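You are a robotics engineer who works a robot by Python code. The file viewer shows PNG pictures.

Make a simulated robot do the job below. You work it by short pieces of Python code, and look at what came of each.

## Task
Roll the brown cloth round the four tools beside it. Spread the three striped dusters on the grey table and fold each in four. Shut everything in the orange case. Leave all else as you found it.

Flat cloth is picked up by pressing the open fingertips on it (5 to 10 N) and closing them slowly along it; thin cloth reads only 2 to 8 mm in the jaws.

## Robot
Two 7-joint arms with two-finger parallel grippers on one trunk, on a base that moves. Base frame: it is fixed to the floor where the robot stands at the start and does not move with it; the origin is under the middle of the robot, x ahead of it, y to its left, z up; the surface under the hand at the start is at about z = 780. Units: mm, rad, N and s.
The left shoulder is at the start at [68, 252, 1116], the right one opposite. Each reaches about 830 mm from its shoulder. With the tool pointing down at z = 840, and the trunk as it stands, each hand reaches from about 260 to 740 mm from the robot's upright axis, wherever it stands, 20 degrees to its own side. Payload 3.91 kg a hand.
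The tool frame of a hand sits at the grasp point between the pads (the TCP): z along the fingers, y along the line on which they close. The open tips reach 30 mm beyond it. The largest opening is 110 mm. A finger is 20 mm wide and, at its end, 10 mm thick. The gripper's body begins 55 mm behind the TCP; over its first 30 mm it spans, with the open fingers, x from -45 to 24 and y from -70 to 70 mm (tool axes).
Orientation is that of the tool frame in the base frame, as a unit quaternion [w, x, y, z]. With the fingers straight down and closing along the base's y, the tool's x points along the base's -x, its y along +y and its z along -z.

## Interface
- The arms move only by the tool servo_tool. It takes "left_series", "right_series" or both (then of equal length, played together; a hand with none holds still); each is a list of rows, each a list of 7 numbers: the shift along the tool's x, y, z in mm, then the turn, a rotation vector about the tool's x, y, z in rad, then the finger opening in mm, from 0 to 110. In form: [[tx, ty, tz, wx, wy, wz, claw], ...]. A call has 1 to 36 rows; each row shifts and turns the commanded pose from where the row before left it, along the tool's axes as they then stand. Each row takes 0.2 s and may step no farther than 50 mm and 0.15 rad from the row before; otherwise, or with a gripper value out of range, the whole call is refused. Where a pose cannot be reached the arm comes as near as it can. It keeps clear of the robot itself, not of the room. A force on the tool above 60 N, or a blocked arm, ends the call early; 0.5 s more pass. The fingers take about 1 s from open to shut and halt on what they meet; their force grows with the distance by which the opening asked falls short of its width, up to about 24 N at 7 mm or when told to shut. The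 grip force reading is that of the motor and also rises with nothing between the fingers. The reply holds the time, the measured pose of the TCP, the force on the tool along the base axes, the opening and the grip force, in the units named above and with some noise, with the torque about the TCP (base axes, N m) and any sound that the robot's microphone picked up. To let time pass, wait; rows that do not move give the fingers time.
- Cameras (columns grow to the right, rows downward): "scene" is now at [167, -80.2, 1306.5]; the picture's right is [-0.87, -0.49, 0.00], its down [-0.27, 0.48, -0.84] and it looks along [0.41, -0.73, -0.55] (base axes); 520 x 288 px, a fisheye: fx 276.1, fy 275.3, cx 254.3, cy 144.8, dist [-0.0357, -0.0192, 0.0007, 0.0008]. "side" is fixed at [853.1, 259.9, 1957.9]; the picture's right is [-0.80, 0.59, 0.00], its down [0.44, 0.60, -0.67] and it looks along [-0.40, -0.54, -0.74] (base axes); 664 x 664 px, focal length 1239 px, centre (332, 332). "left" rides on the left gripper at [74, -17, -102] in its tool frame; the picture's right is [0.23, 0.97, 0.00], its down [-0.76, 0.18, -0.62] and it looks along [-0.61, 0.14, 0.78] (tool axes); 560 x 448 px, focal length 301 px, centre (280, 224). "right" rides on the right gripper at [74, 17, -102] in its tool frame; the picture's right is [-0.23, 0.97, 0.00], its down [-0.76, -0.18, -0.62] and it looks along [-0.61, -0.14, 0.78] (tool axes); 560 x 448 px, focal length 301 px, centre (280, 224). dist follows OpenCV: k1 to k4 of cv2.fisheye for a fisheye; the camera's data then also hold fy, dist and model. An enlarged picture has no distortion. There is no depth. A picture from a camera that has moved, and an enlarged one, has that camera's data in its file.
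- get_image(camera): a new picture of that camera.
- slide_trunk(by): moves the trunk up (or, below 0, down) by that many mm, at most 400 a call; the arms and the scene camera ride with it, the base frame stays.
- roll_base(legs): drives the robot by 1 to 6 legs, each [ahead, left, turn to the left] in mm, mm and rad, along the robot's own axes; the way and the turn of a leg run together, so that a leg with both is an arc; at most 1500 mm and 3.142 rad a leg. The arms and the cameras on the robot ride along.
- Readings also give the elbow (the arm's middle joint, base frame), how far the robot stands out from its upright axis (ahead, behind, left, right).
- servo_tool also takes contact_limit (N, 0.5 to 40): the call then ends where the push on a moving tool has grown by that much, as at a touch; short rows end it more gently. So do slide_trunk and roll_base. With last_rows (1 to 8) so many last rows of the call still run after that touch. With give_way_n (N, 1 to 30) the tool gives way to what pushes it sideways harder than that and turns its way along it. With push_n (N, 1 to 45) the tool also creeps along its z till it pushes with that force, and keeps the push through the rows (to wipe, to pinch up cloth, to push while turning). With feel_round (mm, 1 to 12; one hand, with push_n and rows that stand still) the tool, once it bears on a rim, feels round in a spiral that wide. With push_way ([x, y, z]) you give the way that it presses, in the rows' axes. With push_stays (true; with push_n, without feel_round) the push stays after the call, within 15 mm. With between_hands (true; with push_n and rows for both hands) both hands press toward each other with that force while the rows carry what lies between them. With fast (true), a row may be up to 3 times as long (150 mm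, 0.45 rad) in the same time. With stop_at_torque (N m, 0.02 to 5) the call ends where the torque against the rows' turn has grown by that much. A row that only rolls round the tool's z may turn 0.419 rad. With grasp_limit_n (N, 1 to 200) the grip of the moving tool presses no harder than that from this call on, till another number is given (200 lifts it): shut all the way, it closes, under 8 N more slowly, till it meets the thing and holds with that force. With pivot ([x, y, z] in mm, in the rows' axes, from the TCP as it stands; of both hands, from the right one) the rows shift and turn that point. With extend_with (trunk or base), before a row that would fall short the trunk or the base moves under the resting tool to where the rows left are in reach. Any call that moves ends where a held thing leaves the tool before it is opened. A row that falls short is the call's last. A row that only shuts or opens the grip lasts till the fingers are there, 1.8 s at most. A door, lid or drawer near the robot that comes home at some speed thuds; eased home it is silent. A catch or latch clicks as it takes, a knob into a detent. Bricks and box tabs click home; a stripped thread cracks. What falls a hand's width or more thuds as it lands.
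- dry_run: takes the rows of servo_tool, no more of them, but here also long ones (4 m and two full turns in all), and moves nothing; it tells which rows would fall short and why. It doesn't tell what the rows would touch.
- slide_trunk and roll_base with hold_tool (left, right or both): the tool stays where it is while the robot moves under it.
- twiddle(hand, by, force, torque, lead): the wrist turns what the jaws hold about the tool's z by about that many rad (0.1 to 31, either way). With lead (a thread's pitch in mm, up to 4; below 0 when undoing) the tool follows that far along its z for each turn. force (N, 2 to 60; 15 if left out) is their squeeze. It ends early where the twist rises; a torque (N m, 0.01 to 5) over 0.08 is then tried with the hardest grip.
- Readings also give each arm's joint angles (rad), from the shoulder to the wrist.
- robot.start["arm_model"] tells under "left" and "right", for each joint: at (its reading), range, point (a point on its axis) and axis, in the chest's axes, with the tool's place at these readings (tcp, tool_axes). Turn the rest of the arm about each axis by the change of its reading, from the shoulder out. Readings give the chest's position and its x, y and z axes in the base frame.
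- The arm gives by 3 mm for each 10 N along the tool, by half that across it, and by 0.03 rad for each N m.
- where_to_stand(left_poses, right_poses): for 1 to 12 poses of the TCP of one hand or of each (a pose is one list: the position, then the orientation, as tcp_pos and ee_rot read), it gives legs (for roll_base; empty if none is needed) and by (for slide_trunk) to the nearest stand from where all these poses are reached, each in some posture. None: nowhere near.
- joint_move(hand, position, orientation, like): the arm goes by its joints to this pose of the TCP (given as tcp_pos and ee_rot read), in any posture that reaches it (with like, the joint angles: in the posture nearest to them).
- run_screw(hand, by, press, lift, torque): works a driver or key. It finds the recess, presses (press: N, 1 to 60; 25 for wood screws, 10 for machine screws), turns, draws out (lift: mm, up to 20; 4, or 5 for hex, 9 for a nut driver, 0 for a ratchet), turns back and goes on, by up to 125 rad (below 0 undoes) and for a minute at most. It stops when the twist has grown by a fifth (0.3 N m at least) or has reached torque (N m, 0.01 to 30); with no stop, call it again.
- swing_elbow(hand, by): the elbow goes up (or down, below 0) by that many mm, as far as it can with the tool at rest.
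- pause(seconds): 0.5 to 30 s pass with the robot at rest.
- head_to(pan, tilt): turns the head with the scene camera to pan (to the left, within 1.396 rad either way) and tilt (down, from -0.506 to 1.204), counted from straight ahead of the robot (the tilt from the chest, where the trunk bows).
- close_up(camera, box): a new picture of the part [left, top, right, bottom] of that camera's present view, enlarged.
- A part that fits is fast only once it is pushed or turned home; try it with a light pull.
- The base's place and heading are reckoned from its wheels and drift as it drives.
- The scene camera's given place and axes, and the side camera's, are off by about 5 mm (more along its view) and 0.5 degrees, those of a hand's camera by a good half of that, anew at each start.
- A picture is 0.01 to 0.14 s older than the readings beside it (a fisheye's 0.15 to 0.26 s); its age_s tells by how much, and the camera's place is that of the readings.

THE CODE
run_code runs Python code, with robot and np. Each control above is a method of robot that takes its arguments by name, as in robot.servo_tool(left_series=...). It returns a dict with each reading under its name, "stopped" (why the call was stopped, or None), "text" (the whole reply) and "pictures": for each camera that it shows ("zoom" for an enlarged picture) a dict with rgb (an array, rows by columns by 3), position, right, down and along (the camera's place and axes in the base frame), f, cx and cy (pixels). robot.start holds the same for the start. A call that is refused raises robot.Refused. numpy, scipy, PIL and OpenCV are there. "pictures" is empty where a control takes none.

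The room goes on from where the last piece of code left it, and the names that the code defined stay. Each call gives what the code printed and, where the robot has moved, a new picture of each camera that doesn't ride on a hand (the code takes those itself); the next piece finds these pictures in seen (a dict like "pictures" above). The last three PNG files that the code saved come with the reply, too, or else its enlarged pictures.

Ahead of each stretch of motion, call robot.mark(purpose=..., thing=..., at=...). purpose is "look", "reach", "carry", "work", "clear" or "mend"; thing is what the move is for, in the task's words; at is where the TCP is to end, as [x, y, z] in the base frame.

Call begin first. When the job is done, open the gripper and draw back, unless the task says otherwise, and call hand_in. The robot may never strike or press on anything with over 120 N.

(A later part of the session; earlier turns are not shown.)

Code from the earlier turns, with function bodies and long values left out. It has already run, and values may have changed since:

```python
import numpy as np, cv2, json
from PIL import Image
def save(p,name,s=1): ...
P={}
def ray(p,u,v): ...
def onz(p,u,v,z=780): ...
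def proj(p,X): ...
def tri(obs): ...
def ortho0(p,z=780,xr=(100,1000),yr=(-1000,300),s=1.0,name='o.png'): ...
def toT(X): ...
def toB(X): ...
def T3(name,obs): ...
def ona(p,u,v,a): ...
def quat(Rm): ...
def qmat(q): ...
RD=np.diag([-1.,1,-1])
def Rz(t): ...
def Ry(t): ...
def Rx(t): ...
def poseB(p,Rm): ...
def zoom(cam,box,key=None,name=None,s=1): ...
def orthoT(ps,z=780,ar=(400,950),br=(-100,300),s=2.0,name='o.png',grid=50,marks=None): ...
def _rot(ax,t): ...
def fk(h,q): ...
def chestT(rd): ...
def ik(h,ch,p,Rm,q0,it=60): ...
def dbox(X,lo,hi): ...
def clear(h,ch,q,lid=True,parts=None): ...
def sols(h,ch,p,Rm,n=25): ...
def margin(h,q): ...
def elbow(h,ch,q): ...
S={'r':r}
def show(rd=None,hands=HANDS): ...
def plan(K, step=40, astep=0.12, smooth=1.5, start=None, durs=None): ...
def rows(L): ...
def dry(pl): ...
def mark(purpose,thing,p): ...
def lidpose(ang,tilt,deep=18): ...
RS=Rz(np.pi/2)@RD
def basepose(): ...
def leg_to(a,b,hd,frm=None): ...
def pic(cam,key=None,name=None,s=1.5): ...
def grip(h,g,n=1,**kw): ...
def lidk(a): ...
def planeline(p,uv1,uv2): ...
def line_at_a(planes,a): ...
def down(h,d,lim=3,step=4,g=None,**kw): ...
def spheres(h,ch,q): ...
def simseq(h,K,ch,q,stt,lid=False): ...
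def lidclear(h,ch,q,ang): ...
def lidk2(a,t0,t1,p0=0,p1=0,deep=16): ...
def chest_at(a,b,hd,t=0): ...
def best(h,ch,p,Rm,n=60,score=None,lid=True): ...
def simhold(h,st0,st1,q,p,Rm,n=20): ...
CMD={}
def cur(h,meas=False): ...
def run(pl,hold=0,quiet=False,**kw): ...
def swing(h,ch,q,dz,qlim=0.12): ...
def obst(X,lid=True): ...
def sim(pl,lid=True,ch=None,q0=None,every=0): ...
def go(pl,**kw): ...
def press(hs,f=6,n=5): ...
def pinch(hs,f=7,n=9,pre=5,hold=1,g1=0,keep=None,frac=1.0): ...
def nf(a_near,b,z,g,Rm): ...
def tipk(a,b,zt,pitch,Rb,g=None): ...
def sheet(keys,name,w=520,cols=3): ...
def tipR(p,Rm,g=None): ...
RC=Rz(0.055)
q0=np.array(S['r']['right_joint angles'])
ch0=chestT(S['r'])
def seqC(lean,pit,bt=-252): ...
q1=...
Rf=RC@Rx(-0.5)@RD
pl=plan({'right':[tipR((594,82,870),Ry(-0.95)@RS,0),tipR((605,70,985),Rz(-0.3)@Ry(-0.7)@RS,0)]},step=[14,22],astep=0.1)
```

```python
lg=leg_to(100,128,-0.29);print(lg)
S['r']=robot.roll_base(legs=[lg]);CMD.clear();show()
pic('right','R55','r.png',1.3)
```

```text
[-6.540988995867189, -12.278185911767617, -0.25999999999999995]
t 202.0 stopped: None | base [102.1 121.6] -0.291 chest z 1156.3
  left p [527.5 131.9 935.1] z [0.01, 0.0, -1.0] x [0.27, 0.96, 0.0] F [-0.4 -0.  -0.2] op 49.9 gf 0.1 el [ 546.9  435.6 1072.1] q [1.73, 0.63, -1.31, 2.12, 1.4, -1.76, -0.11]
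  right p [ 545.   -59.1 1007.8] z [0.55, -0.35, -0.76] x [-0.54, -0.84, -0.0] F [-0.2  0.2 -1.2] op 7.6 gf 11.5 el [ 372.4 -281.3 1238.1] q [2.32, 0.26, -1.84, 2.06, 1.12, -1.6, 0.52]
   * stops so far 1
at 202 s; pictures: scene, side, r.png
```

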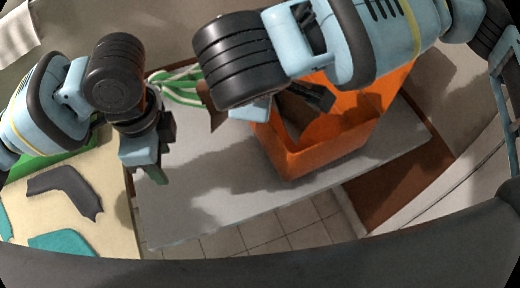

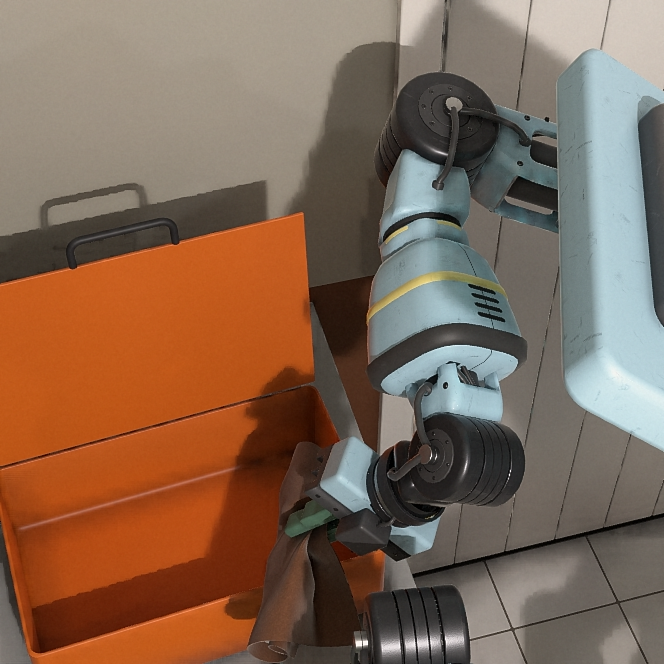

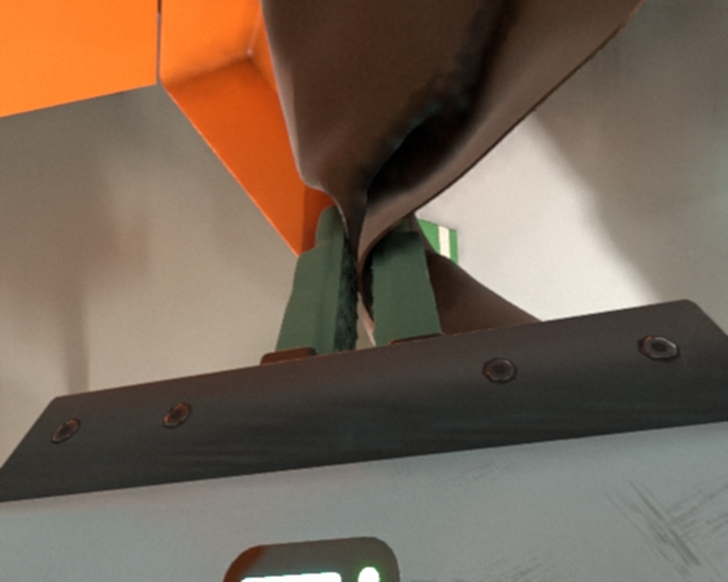

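```python
zoom('side',[210,430,430,664],'sd_r','a.png',1.2)
zoom('side',[235,585,315,664],'sd_r2','b.png',1.0)
zoom('scene',[170,40,350,200],'sc22','z.png',1.3)
```

```text
at 202 s; pictures: a.png, b.png, z.png
```

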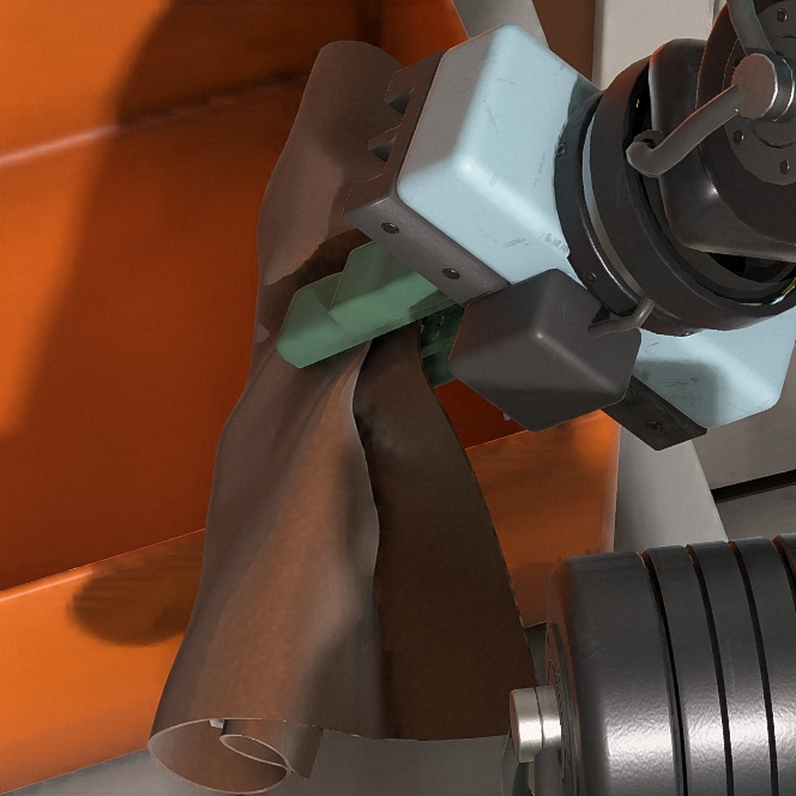

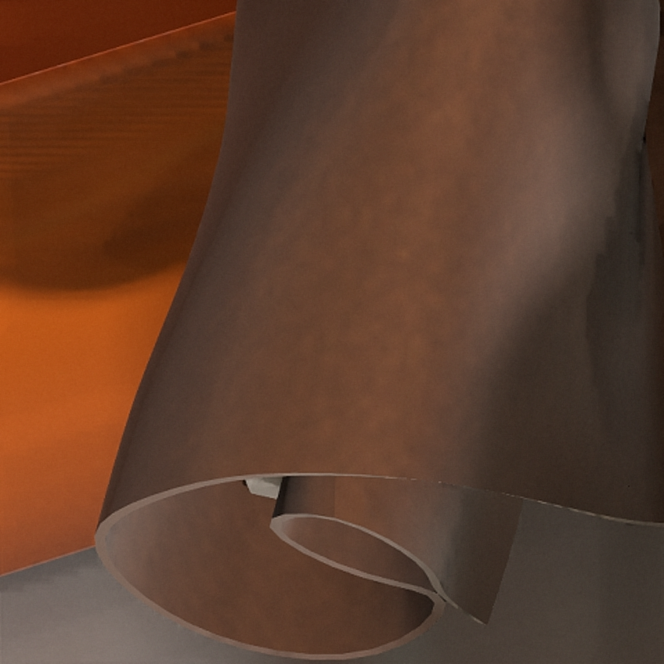

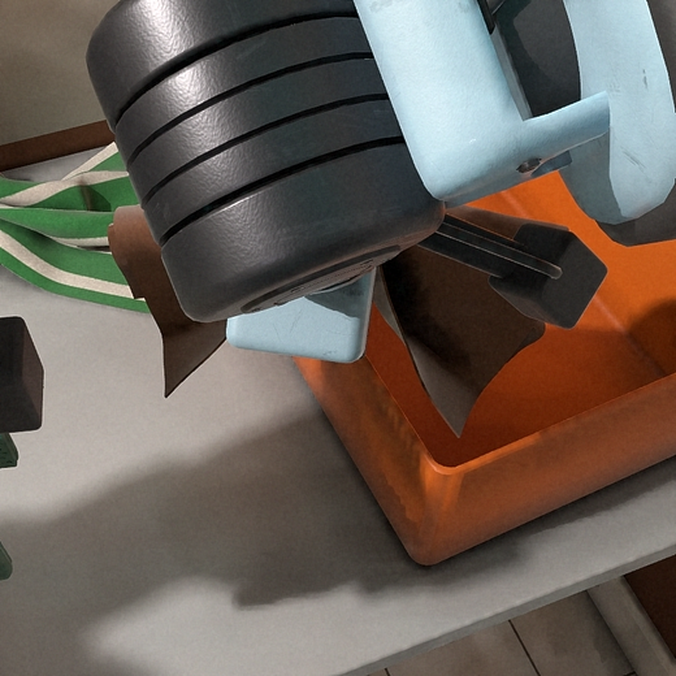

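```python
Rf=RC@Ry(-0.1)@Rx(-0.55)@RD
mark('carry','brown cloth roll',tipR((656,-272,816),Rf)[0])
K=[tipR((645,-180,985),Rf,0),tipR((650,-200,920),Rf,0),tipR((652,-208,850),Rf,0)]
pl=plan({'right':K},step=[22,22,18],astep=0.11)
sim(pl,every=3)
go(pl,hold=1)
pic('right','R56','r.png',1.3)
zoom('side',[0,360,400,664],'sd_r3','a.png',1.2)
```

```text
right 0 True [ 545.   -59.1 1007.8] el [ 372.  -282.2 1237.6] [2.32, 0.27, -1.84, 2.06, 1.12, -1.6, 0.52] (102, 'lid', 'elbow')
    right 3 True [ 568.5  -84.8 1008.4] el [ 373.3 -283.5 1230.8] [2.3, 0.27, -1.83, 1.93, 1.18, -1.65, 0.6] (97, 'lid', 'elbow')
    right 6 True [ 600.4 -119.5 1009.3] el [ 377.4 -280.9 1220.9] [2.27, 0.26, -1.82, 1.71, 1.25, -1.69, 0.69] (88, 'lid', 'elbow')
    right 9 True [ 632.2 -154.2 1010.2] el [ 384.6 -271.2 1209.9] [2.23, 0.22, -1.81, 1.44, 1.32, -1.74, 0.76] (81, 'lid', 'elbow')
    right 12 True [ 644.9 -177.5  968. ] el [ 388.5 -272.  1184.3] [2.16, 0.22, -1.84, 1.34, 1.29, -1.68, 0.78] (65, 'lid', 'elbow')
    right 15 True [ 647.5 -188.2  913.4] el [ 390.3 -272.7 1155. ] [2.07, 0.22, -1.89, 1.3, 1.23, -1.6, 0.79] (47, 'caseL', 'body')
    right 18 True [ 648.6 -192.5  875.4] el [ 391.8 -269.  1133.9] [2.01, 0.21, -1.91, 1.26, 1.19, -1.55, 0.8] (28, 'caseL', 'body')
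 sim right worst (28, 'caseL', 'body', 18) arm (51, 'lid', 'elbow', 16) ok True q [2.01, 0.21, -1.91, 1.26, 1.19, -1.55, 0.8]
 sim right worst (28, 'caseL', 'body', 18) arm (51, 'lid', 'elbow', 16) ok True q [2.01, 0.21, -1.91, 1.26, 1.19, -1.55, 0.8]
dry 18 rows: every row is in reach
t 206.5 stopped: None | base [102.1 121.6] -0.291 chest z 1157.0
  right p [ 648.4 -191.9  874.2] z [0.11, -0.51, -0.85] x [-0.99, -0.06, -0.1] F [-0.1  0.1 -1.1] op 7.6 gf 12.5 el [ 391.5 -269.4 1133. ] q [2.0, 0.21, -1.91, 1.26, 1.19, -1.54, 0.8]
   * right joints allow a turn about the tool's z of [2.269, -3.84]
   * stops so far 1
at 207 s; pictures: scene, side, r.png, a.png
```

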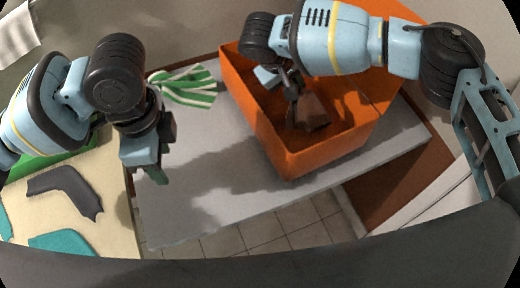

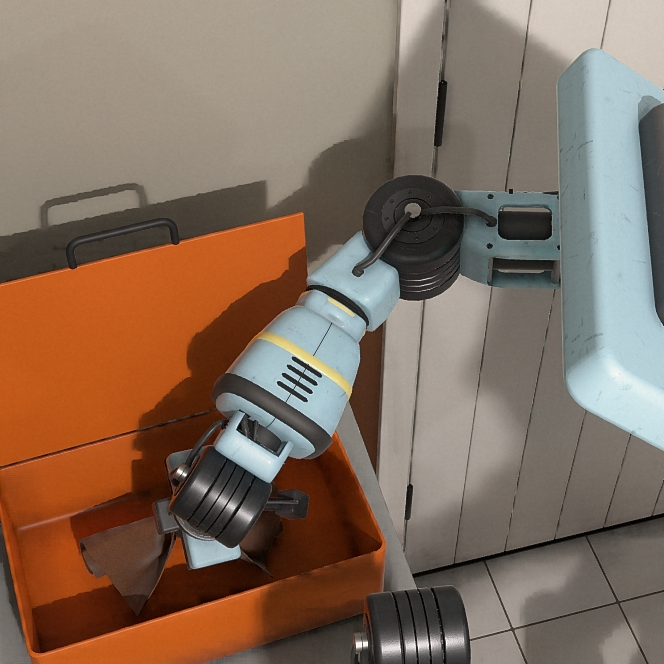

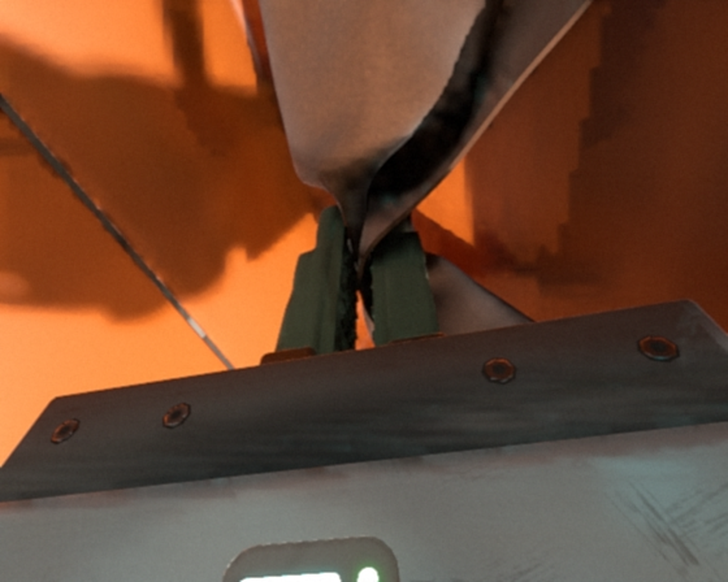

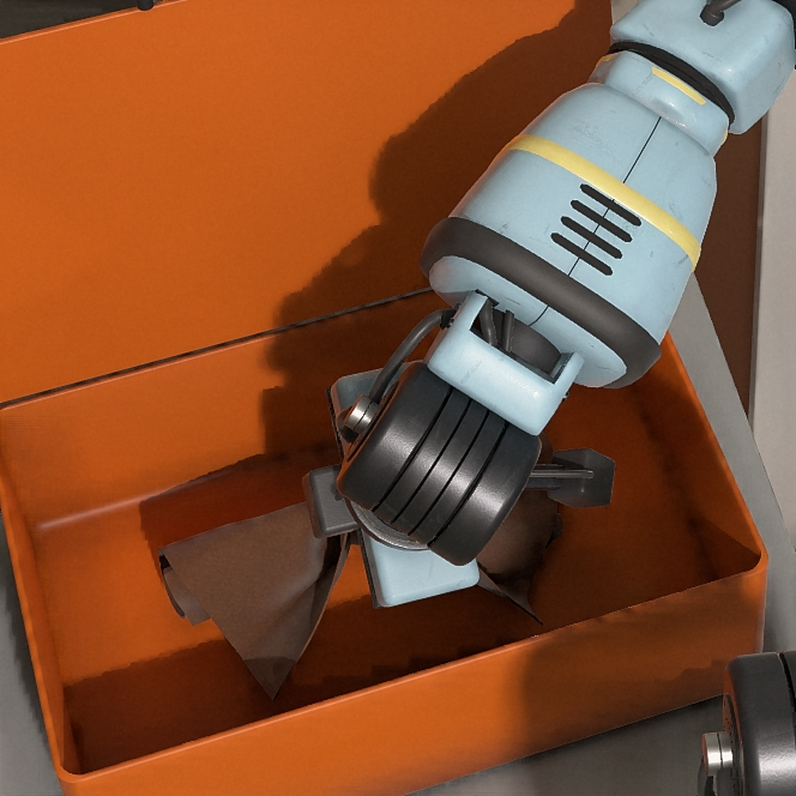

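```python
K=[tipR((652,-210,824),Rf,0),tipR((654,-235,817),Rf,0),tipR((656,-268,813),Rf,0)]
pl=plan({'right':K},step=5,smooth=1)
sim(pl)
run(pl,contact_limit=5)
pic('right','R57','r.png',1.3)
zoom('side',[0,360,400,664],'sd_r4','a.png',1.2)
zoom('scene',[230,40,380,190],'sc23','z.png',1.3)
```

```text
sim right worst (16, 'caseL', 'body', 5) arm (40, 'lid', 'fore', 18) ok True q [1.95, 0.28, -1.95, 1.19, 1.14, -1.43, 0.72]
t 211.7 stopped: None | base [102.  121.7] -0.291 chest z 1156.3
  right p [ 653.3 -252.2  840. ] z [0.11, -0.52, -0.85] x [-0.99, -0.05, -0.1] F [-0.8  1.6  1.4] op 7.6 gf 11.7 el [ 379.9 -290.  1114.9] q [1.96, 0.28, -1.95, 1.18, 1.14, -1.44, 0.72]
   * right joints allow a turn about the tool's z of [3.316, -3.665]
   * stops so far 1
at 212 s; pictures: scene, side, r.png, a.png, z.png
```

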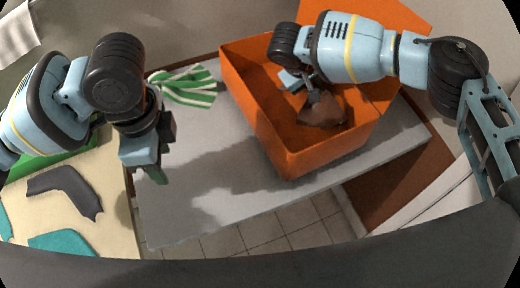

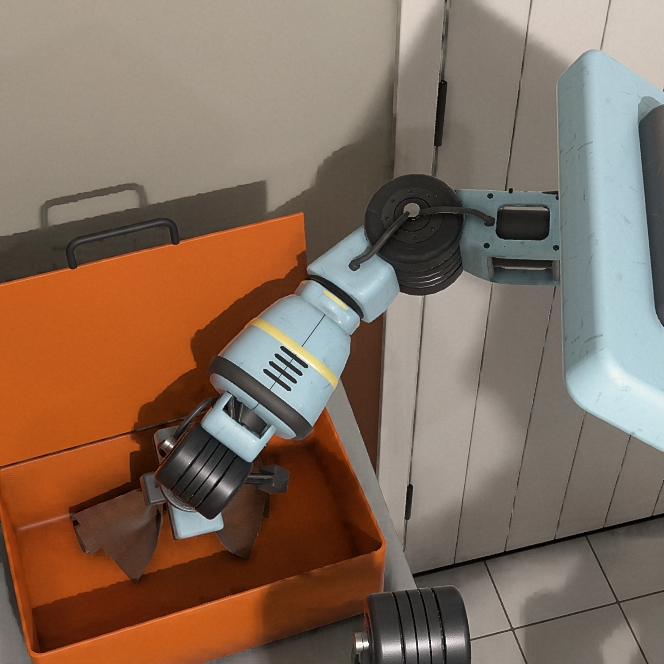

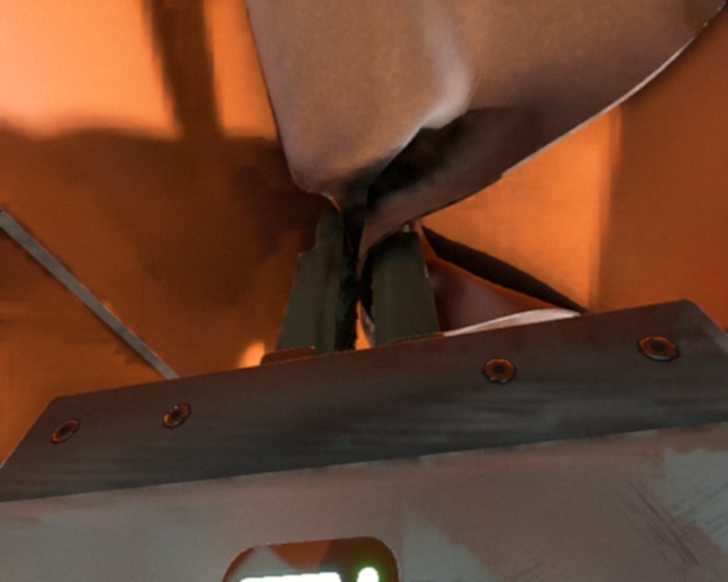

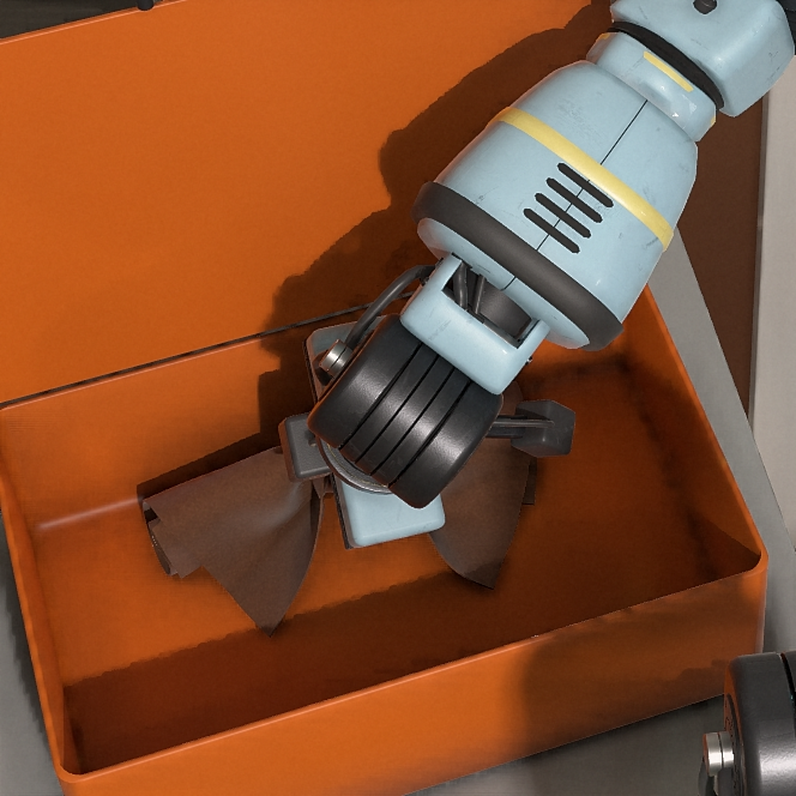

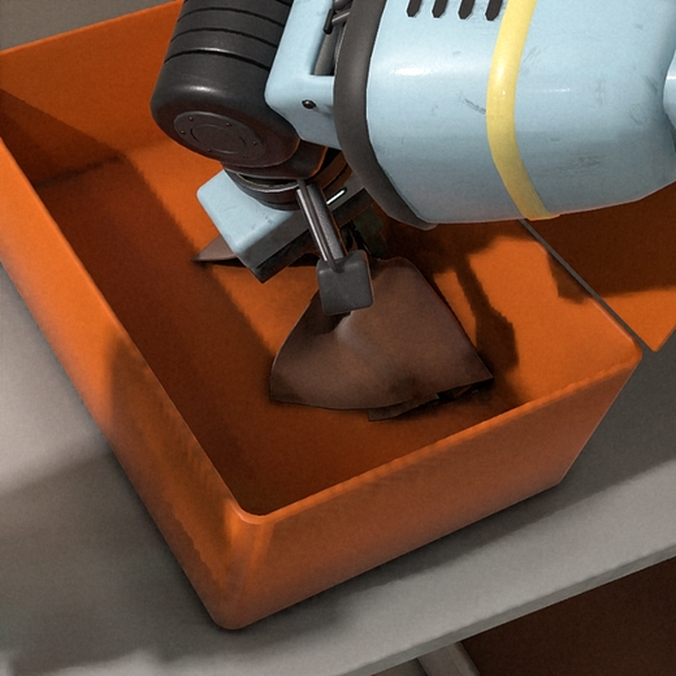

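```python
mark('clear','brown cloth roll',(625,-150,965))
p0,R0,_=cur('right')
K=[(p0+R0@[0,6,-3],R0,24),(p0+R0@[0,14,-45],R0,28),((625,-150,965),RC@Ry(-0.15)@Rx(-0.3)@RD,40)]
pl=plan({'right':K},step=[8,15,32],durs=[3,None,None],smooth=1.2)
go(pl,grasp_limit_n=200)
pic('right','R58','r.png',1.3)
zoom('side',[0,360,400,664],'sd_r5','a.png',1.2)
zoom('scene',[250,50,370,170],'sc24','z.png',1.3)
```

```text
sim right worst (24, 'lid', 'body', 0) arm (41, 'lid', 'fore', 0) ok True q [2.13, 0.34, -1.74, 1.5, 1.37, -1.57, 0.84]
dry 11 rows: every row is in reach
t 214.4 stopped: None | base [102.1 121.6] -0.291 chest z 1156.1
  right p [ 624.4 -150.7  964.7] z [0.16, -0.29, -0.94] x [-0.99, -0.06, -0.15] F [-0.1  0.1  0. ] op 38.4 gf 0.1 el [ 370.9 -306.4 1175. ] q [2.12, 0.34, -1.72, 1.5, 1.36, -1.58, 0.84]
   * right joints allow a turn about the tool's z of [2.269, -3.84]
   * stops so far 1
at 214 s; pictures: scene, side, r.png, a.png, z.png
```

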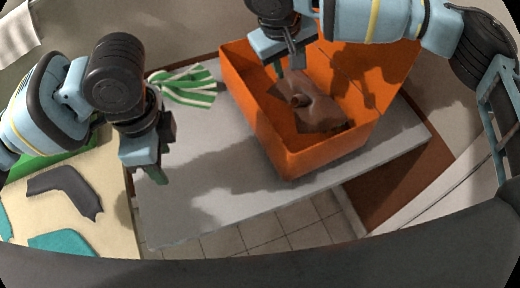

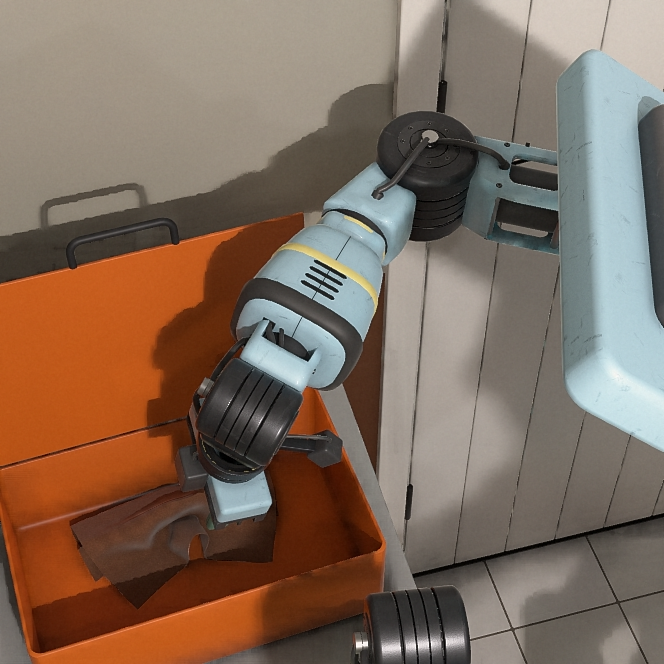

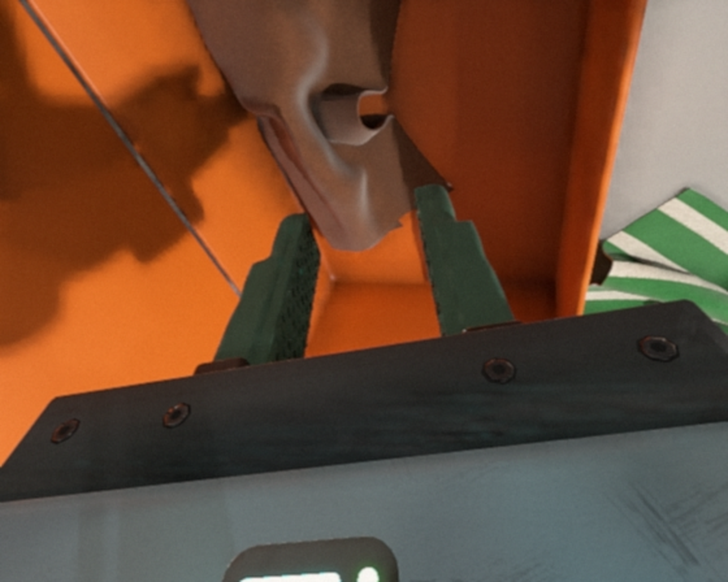

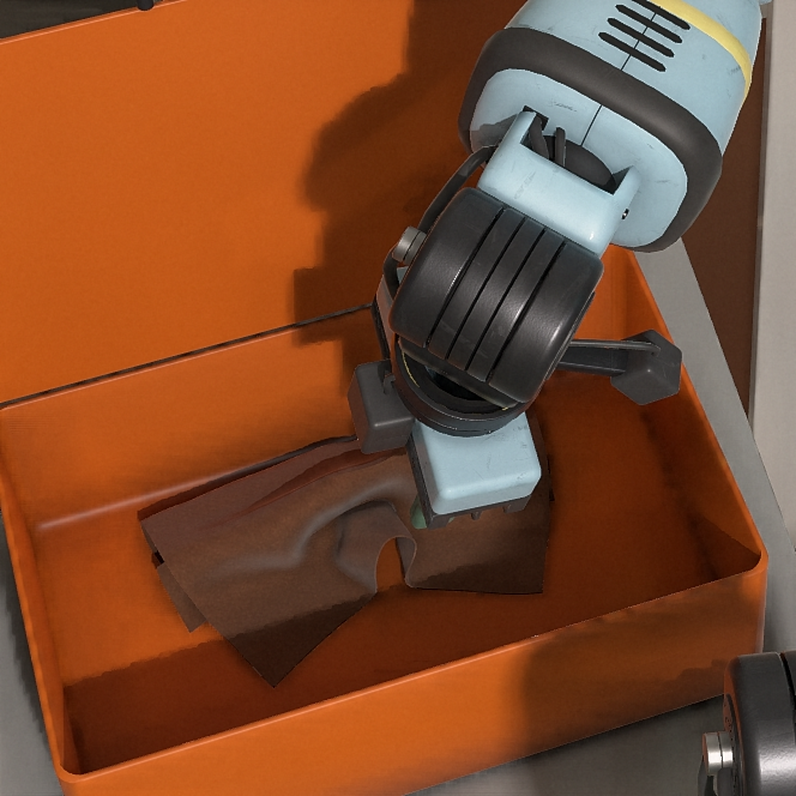

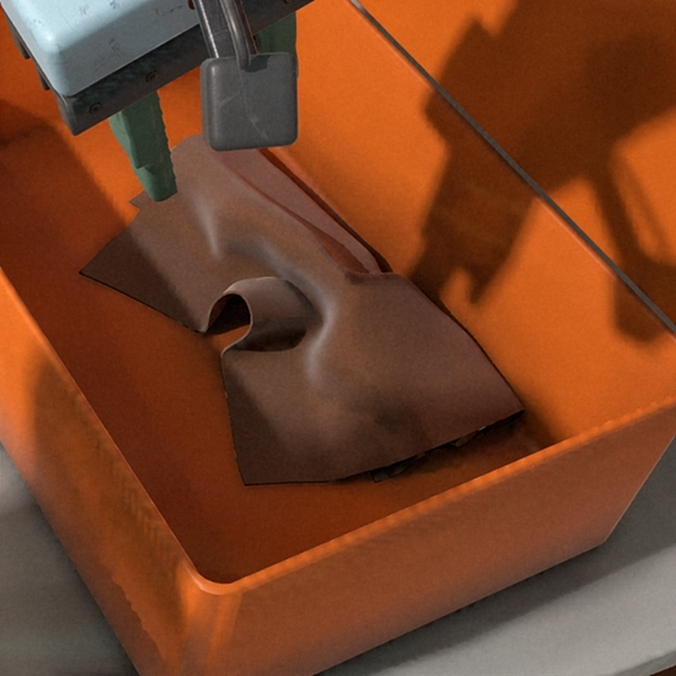

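```python
z1=zoom('side',[50,470,300,640],'sd_r6','a.png',1.3)
z2=zoom('scene',[300,100,350,150],'sc25','b.png',1.3)
o1=orthoT(z1,z=788,ar=(500,820),br=(-320,-100),s=3,name=None)
orthoT(P['sc24'],z=788,ar=(500,820),br=(-320,-100),s=3,name='c1.png',grid=25)
orthoT(z1,z=788,ar=(500,820),br=(-320,-100),s=3,name='c2.png',grid=25)
def hcat(names,out):
    ims=[Image.open(n).convert('RGB') for n in names];W=sum(i.width for i in ims);H=max(i.height for i in ims);o=Image.new('RGB',(W,H));x=0
    for i in ims:o.paste(i,(x,0));x+=i.width
    o.save(out)
hcat(['c1.png','c2.png'],'c.png')
Image.open('a.png').save('a.png');Image.open('b.png').save('b.png')
```

```text
at 214 s; pictures: c.png, a.png, b.png
```

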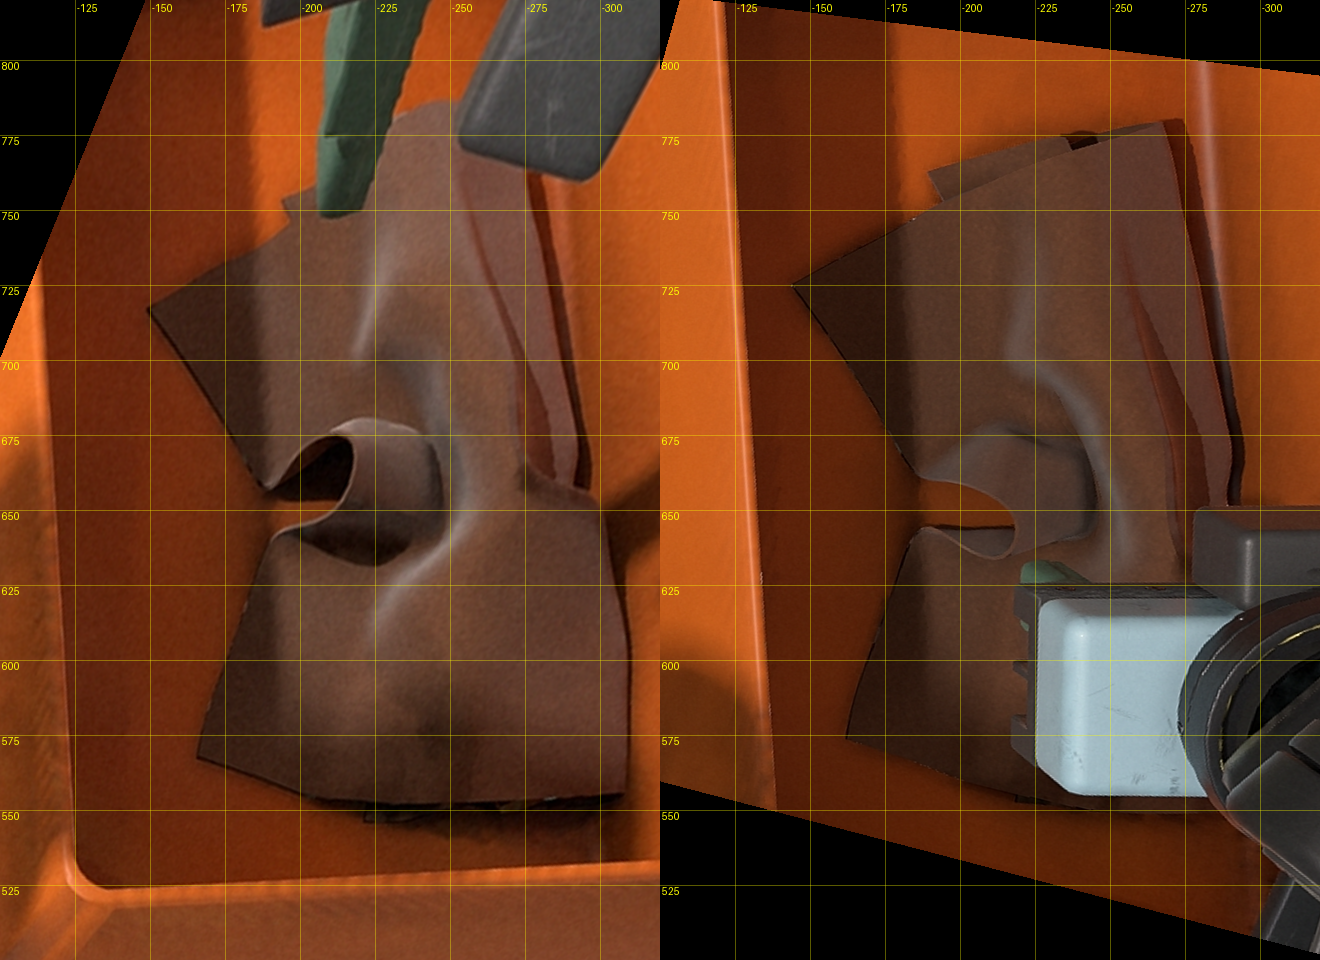

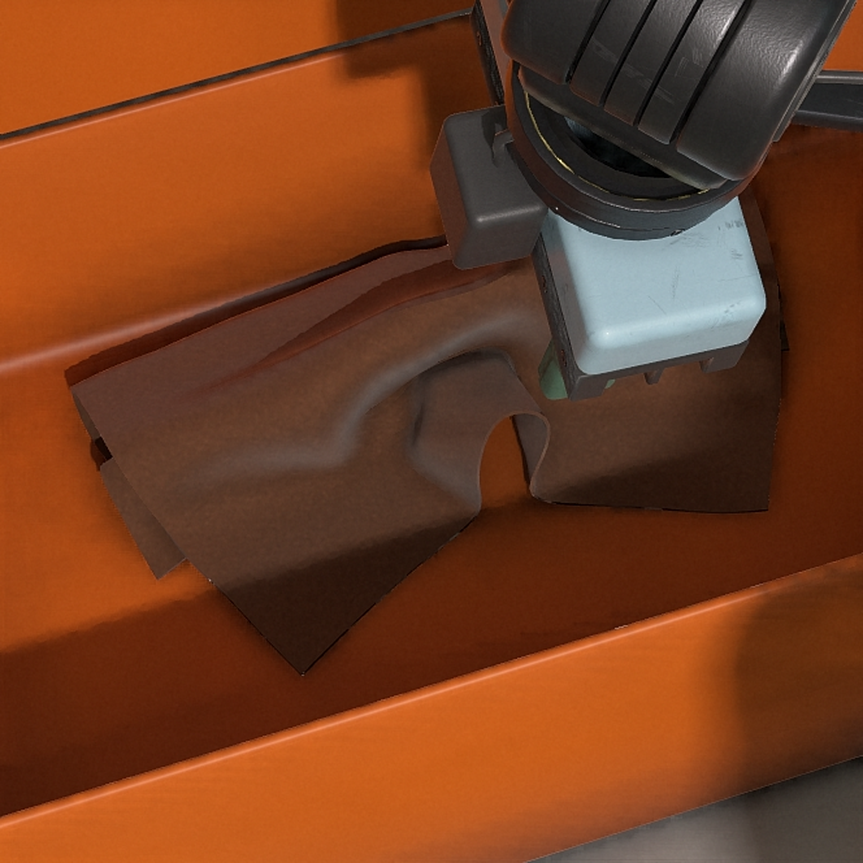

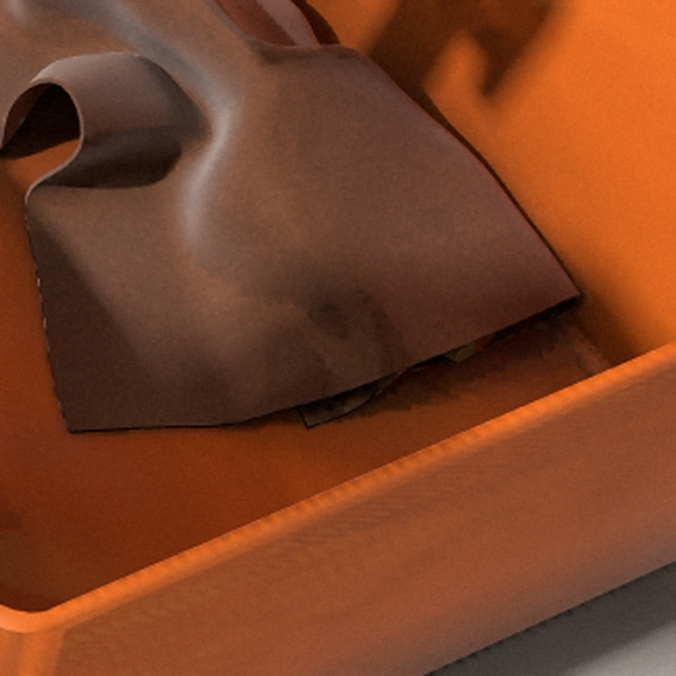

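```python
r=zoom('right',[100,0,380,280],'R59','r.png',1.2)
orthoT(P['R58'],z=800,ar=(560,820),br=(-340,-120),s=3,name='c1.png',grid=25)
orthoT(P['R58'],z=893,ar=(560,820),br=(-340,-40),s=3,name='c2.png',grid=25)
hcat(['c1.png','c2.png'],'c.png')
```

```text
at 214 s; pictures: c1.png, c2.png, c.png
```

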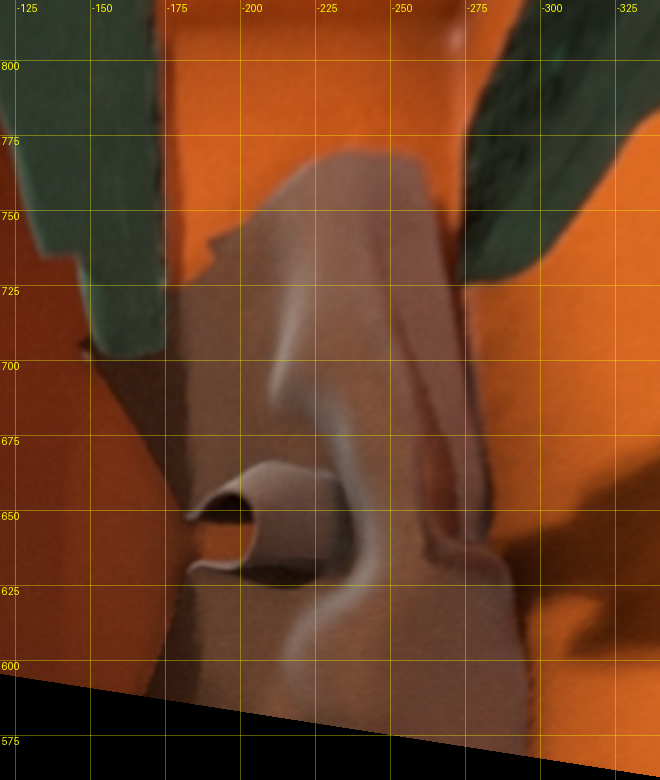

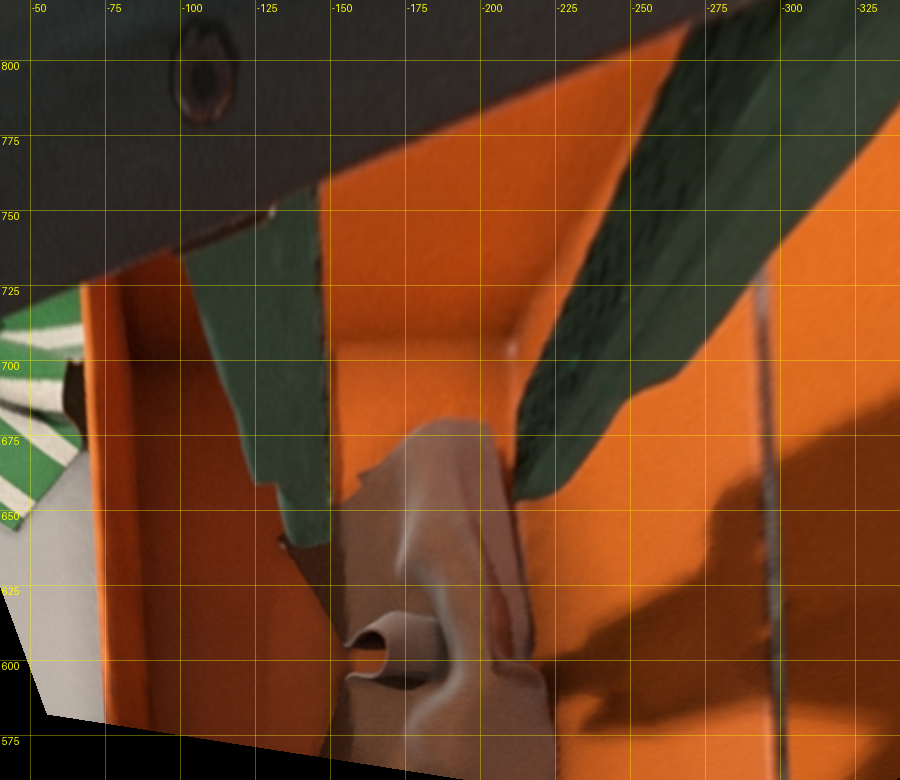

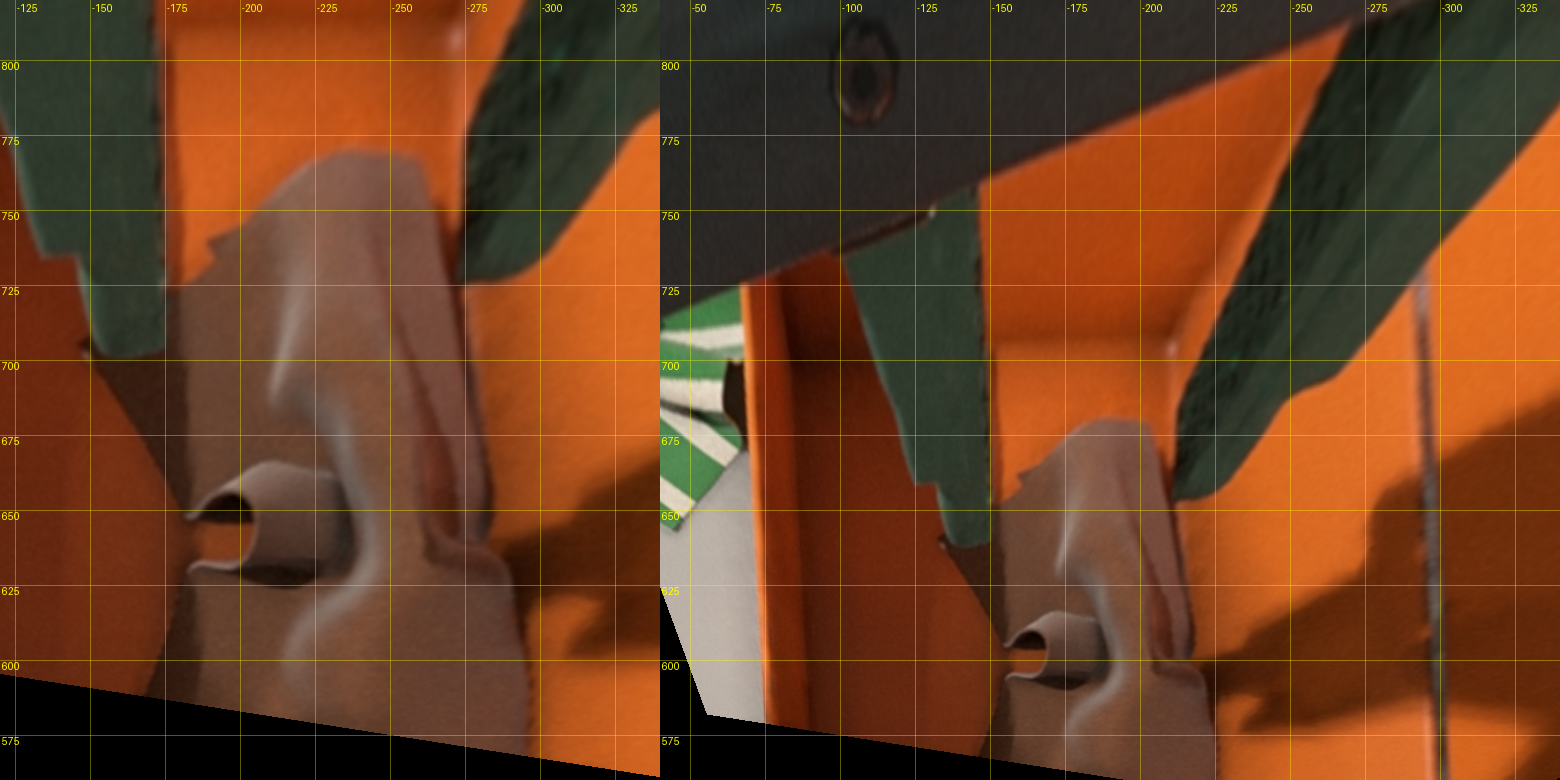

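```python
ch=chestT(S['r']);q0=np.array(S['r']['right_joint angles'])
for pit in (-0.15,0.0,0.15):
  for dz in (0,60,110):
    Rg=RC@Ry(-pit)@Rx(-0.03)@RD
    q=swing('right',ch,q0,dz) if dz else q0
    print('pitch',pit,'swing',dz,elbow('right',ch,q))
    pl=plan({'right':[tipR((650,-222,880),Rg,100),tipR((652,-226,789),Rg,100)]},step=25)
    sim(pl,q0={'right':q})
```

```text
pitch -0.15 swing 0 [ 371.1 -306.8 1175.2]
 sim right worst (7, 'caseR', 'body', 9) arm (12, 'lid', 'fore', 8) ok True q [1.83, 0.2, -1.7, 0.73, 1.57, -1.48, 0.19]
pitch -0.15 swing 60 [ 370.  -287.4 1235.4]
 sim right worst (7, 'caseR', 'body', 9) arm (14, 'lid', 'fore', 8) ok True q [1.93, 0.17, -1.98, 0.73, 1.84, -1.37, 0.18]
pitch -0.15 swing 110 [ 367.6 -250.7 1285.5]
 sim right worst (7, 'caseR', 'body', 9) arm (17, 'lid', 'fore', 9) ok True q [2.0, 0.13, -2.23, 0.73, 2.08, -1.29, 0.14]
pitch 0.0 swing 0 [ 371.1 -306.8 1175.2]
 sim right worst (-2, 'lid', 'fore', 7) arm (-2, 'lid', 'fore', 7) ok True q [1.84, 0.35, -1.69, 1.02, 1.49, -1.33, 0.35]
pitch 0.0 swing 60 [ 370.  -287.4 1235.4]
 sim right worst (3, 'lid', 'fore', 9) arm (3, 'lid', 'fore', 9) ok True q [1.98, 0.31, -1.99, 1.02, 1.74, -1.19, 0.34]
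pitch 0.0 swing 110 [ 367.6 -250.7 1285.5]
 sim right worst (7, 'lid', 'body', 8) arm (9, 'lid', 'fore', 9) ok True q [2.08, 0.25, -2.25, 1.02, 1.98, -1.06, 0.3]
pitch 0.15 swing 0 [ 371.1 -306.8 1175.2]
 sim right worst (-16, 'lid', 'fore', 8) arm (-16, 'lid', 'fore', 8) ok True q [1.84, 0.46, -1.7, 1.23, 1.38, -1.2, 0.48]
pitch 0.15 swing 60 [ 370.  -287.4 1235.4]
 sim right worst (-9, 'lid', 'fore', 8) arm (-9, 'lid', 'fore', 8) ok True q [2.01, 0.41, -2.02, 1.23, 1.61, -1.02, 0.49]
pitch 0.15 swing 110 [ 367.6 -250.7 1285.5]
 sim right worst (2, 'lid', 'fore', 9) arm (2, 'lid', 'fore', 9) ok True q [2.14, 0.33, -2.29, 1.23, 1.85, -0.86, 0.46]
at 214 s; pictures: none, as the robot has not moved
```

```python
Rh=RC@Ry(0.05)@Rx(-0.5)@RD
mark('mend','brown cloth roll',tipR((652,-212,792),Rh)[0])
pl=plan({'right':[tipR((648,-255,870),Rh,0),tipR((650,-275,812),Rh,0)]},step=[28,16])
go(pl)
pic('right','R60','r.png',1.3)
zoom('scene',[270,60,370,160],'sc26','z.png',1.3)
```

```text
sim right worst (10, 'lid', 'body', 10) arm (37, 'lid', 'fore', 10) ok True q [1.93, 0.25, -1.91, 1.04, 1.25, -1.5, 0.52]
dry 10 rows: every row is in reach
t 216.9 stopped: None | base [102.1 121.6] -0.291 chest z 1156.0
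  right p [ 649.9 -259.9  837.7] z [-0.02, -0.48, -0.88] x [-1.0, -0.06, 0.05] F [-0.1  0.2 -0.1] op 0.0 gf 18.8 el [ 385.3 -279.4 1109.9] q [1.94, 0.25, -1.93, 1.04, 1.27, -1.48, 0.52]
   * right joints allow a turn about the tool's z of [2.618, -3.491]
   * stops so far 1
at 217 s; pictures: scene, side, r.png, z.png
```

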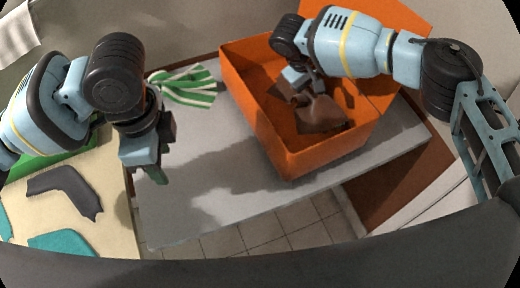

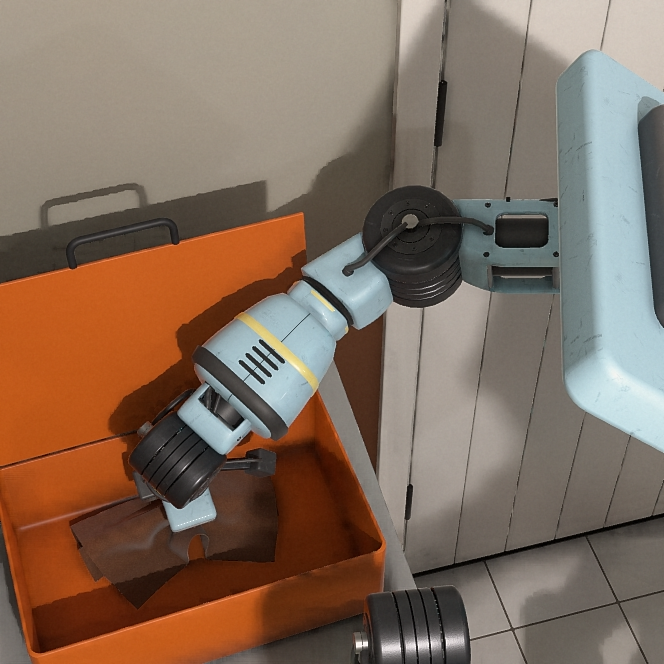

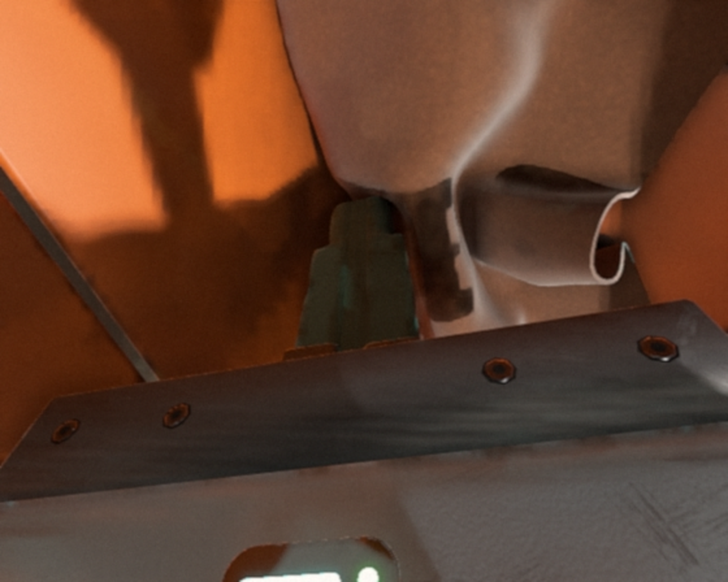

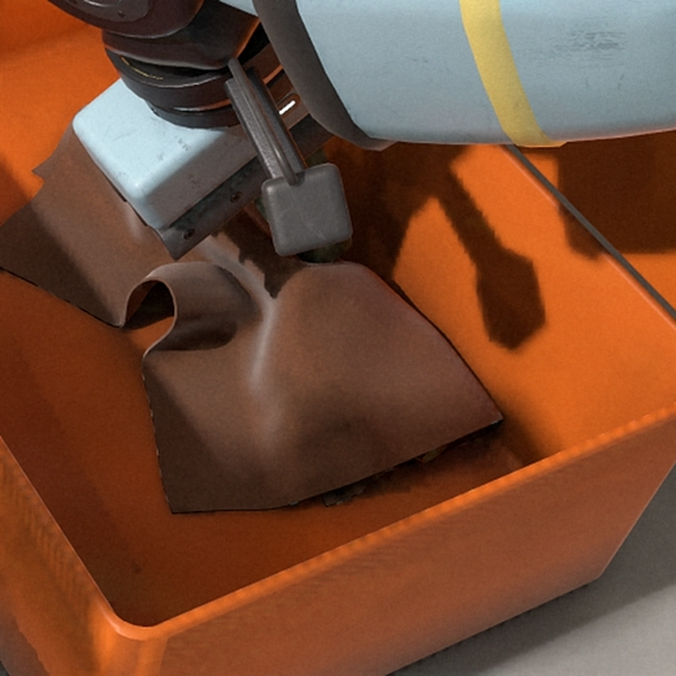

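```python
pl=plan({'right':[tipR((650,-277,792),Rh,0)]},step=4,smooth=0)
run(pl,contact_limit=2.5)
p,Rm,_=cur('right',True);print('tip',p+30*Rm[:,2])
pic('right','R61','r.png',1.3)
```

```text
t 218.2 stopped: stopped in row 4 (right hand): the force on the tool changed by as much as was asked; the commanded pose now lies on the row's line, as far along as the tool got | base [102.1 121.6] -0.291 chest z 1156.0
  right p [ 650.5 -261.4  830.7] z [-0.02, -0.48, -0.88] x [-1.0, -0.06, 0.05] F [0.1 0.1 0.1] op 0.0 gf 19.0 el [ 384.9 -278.6 1105. ] q [1.92, 0.24, -1.93, 1.03, 1.26, -1.47, 0.52]
   * right joints allow a turn about the tool's z of [2.618, -3.491]
   * stops so far 1
   * stopped in row 4 (right hand) the force on the tool changed by as much as was asked; the commanded pose now lies on the row's line, as far along as the tool got
tip [ 650.1 -275.8  804.4]
at 218 s; pictures: scene, side, r.png
```

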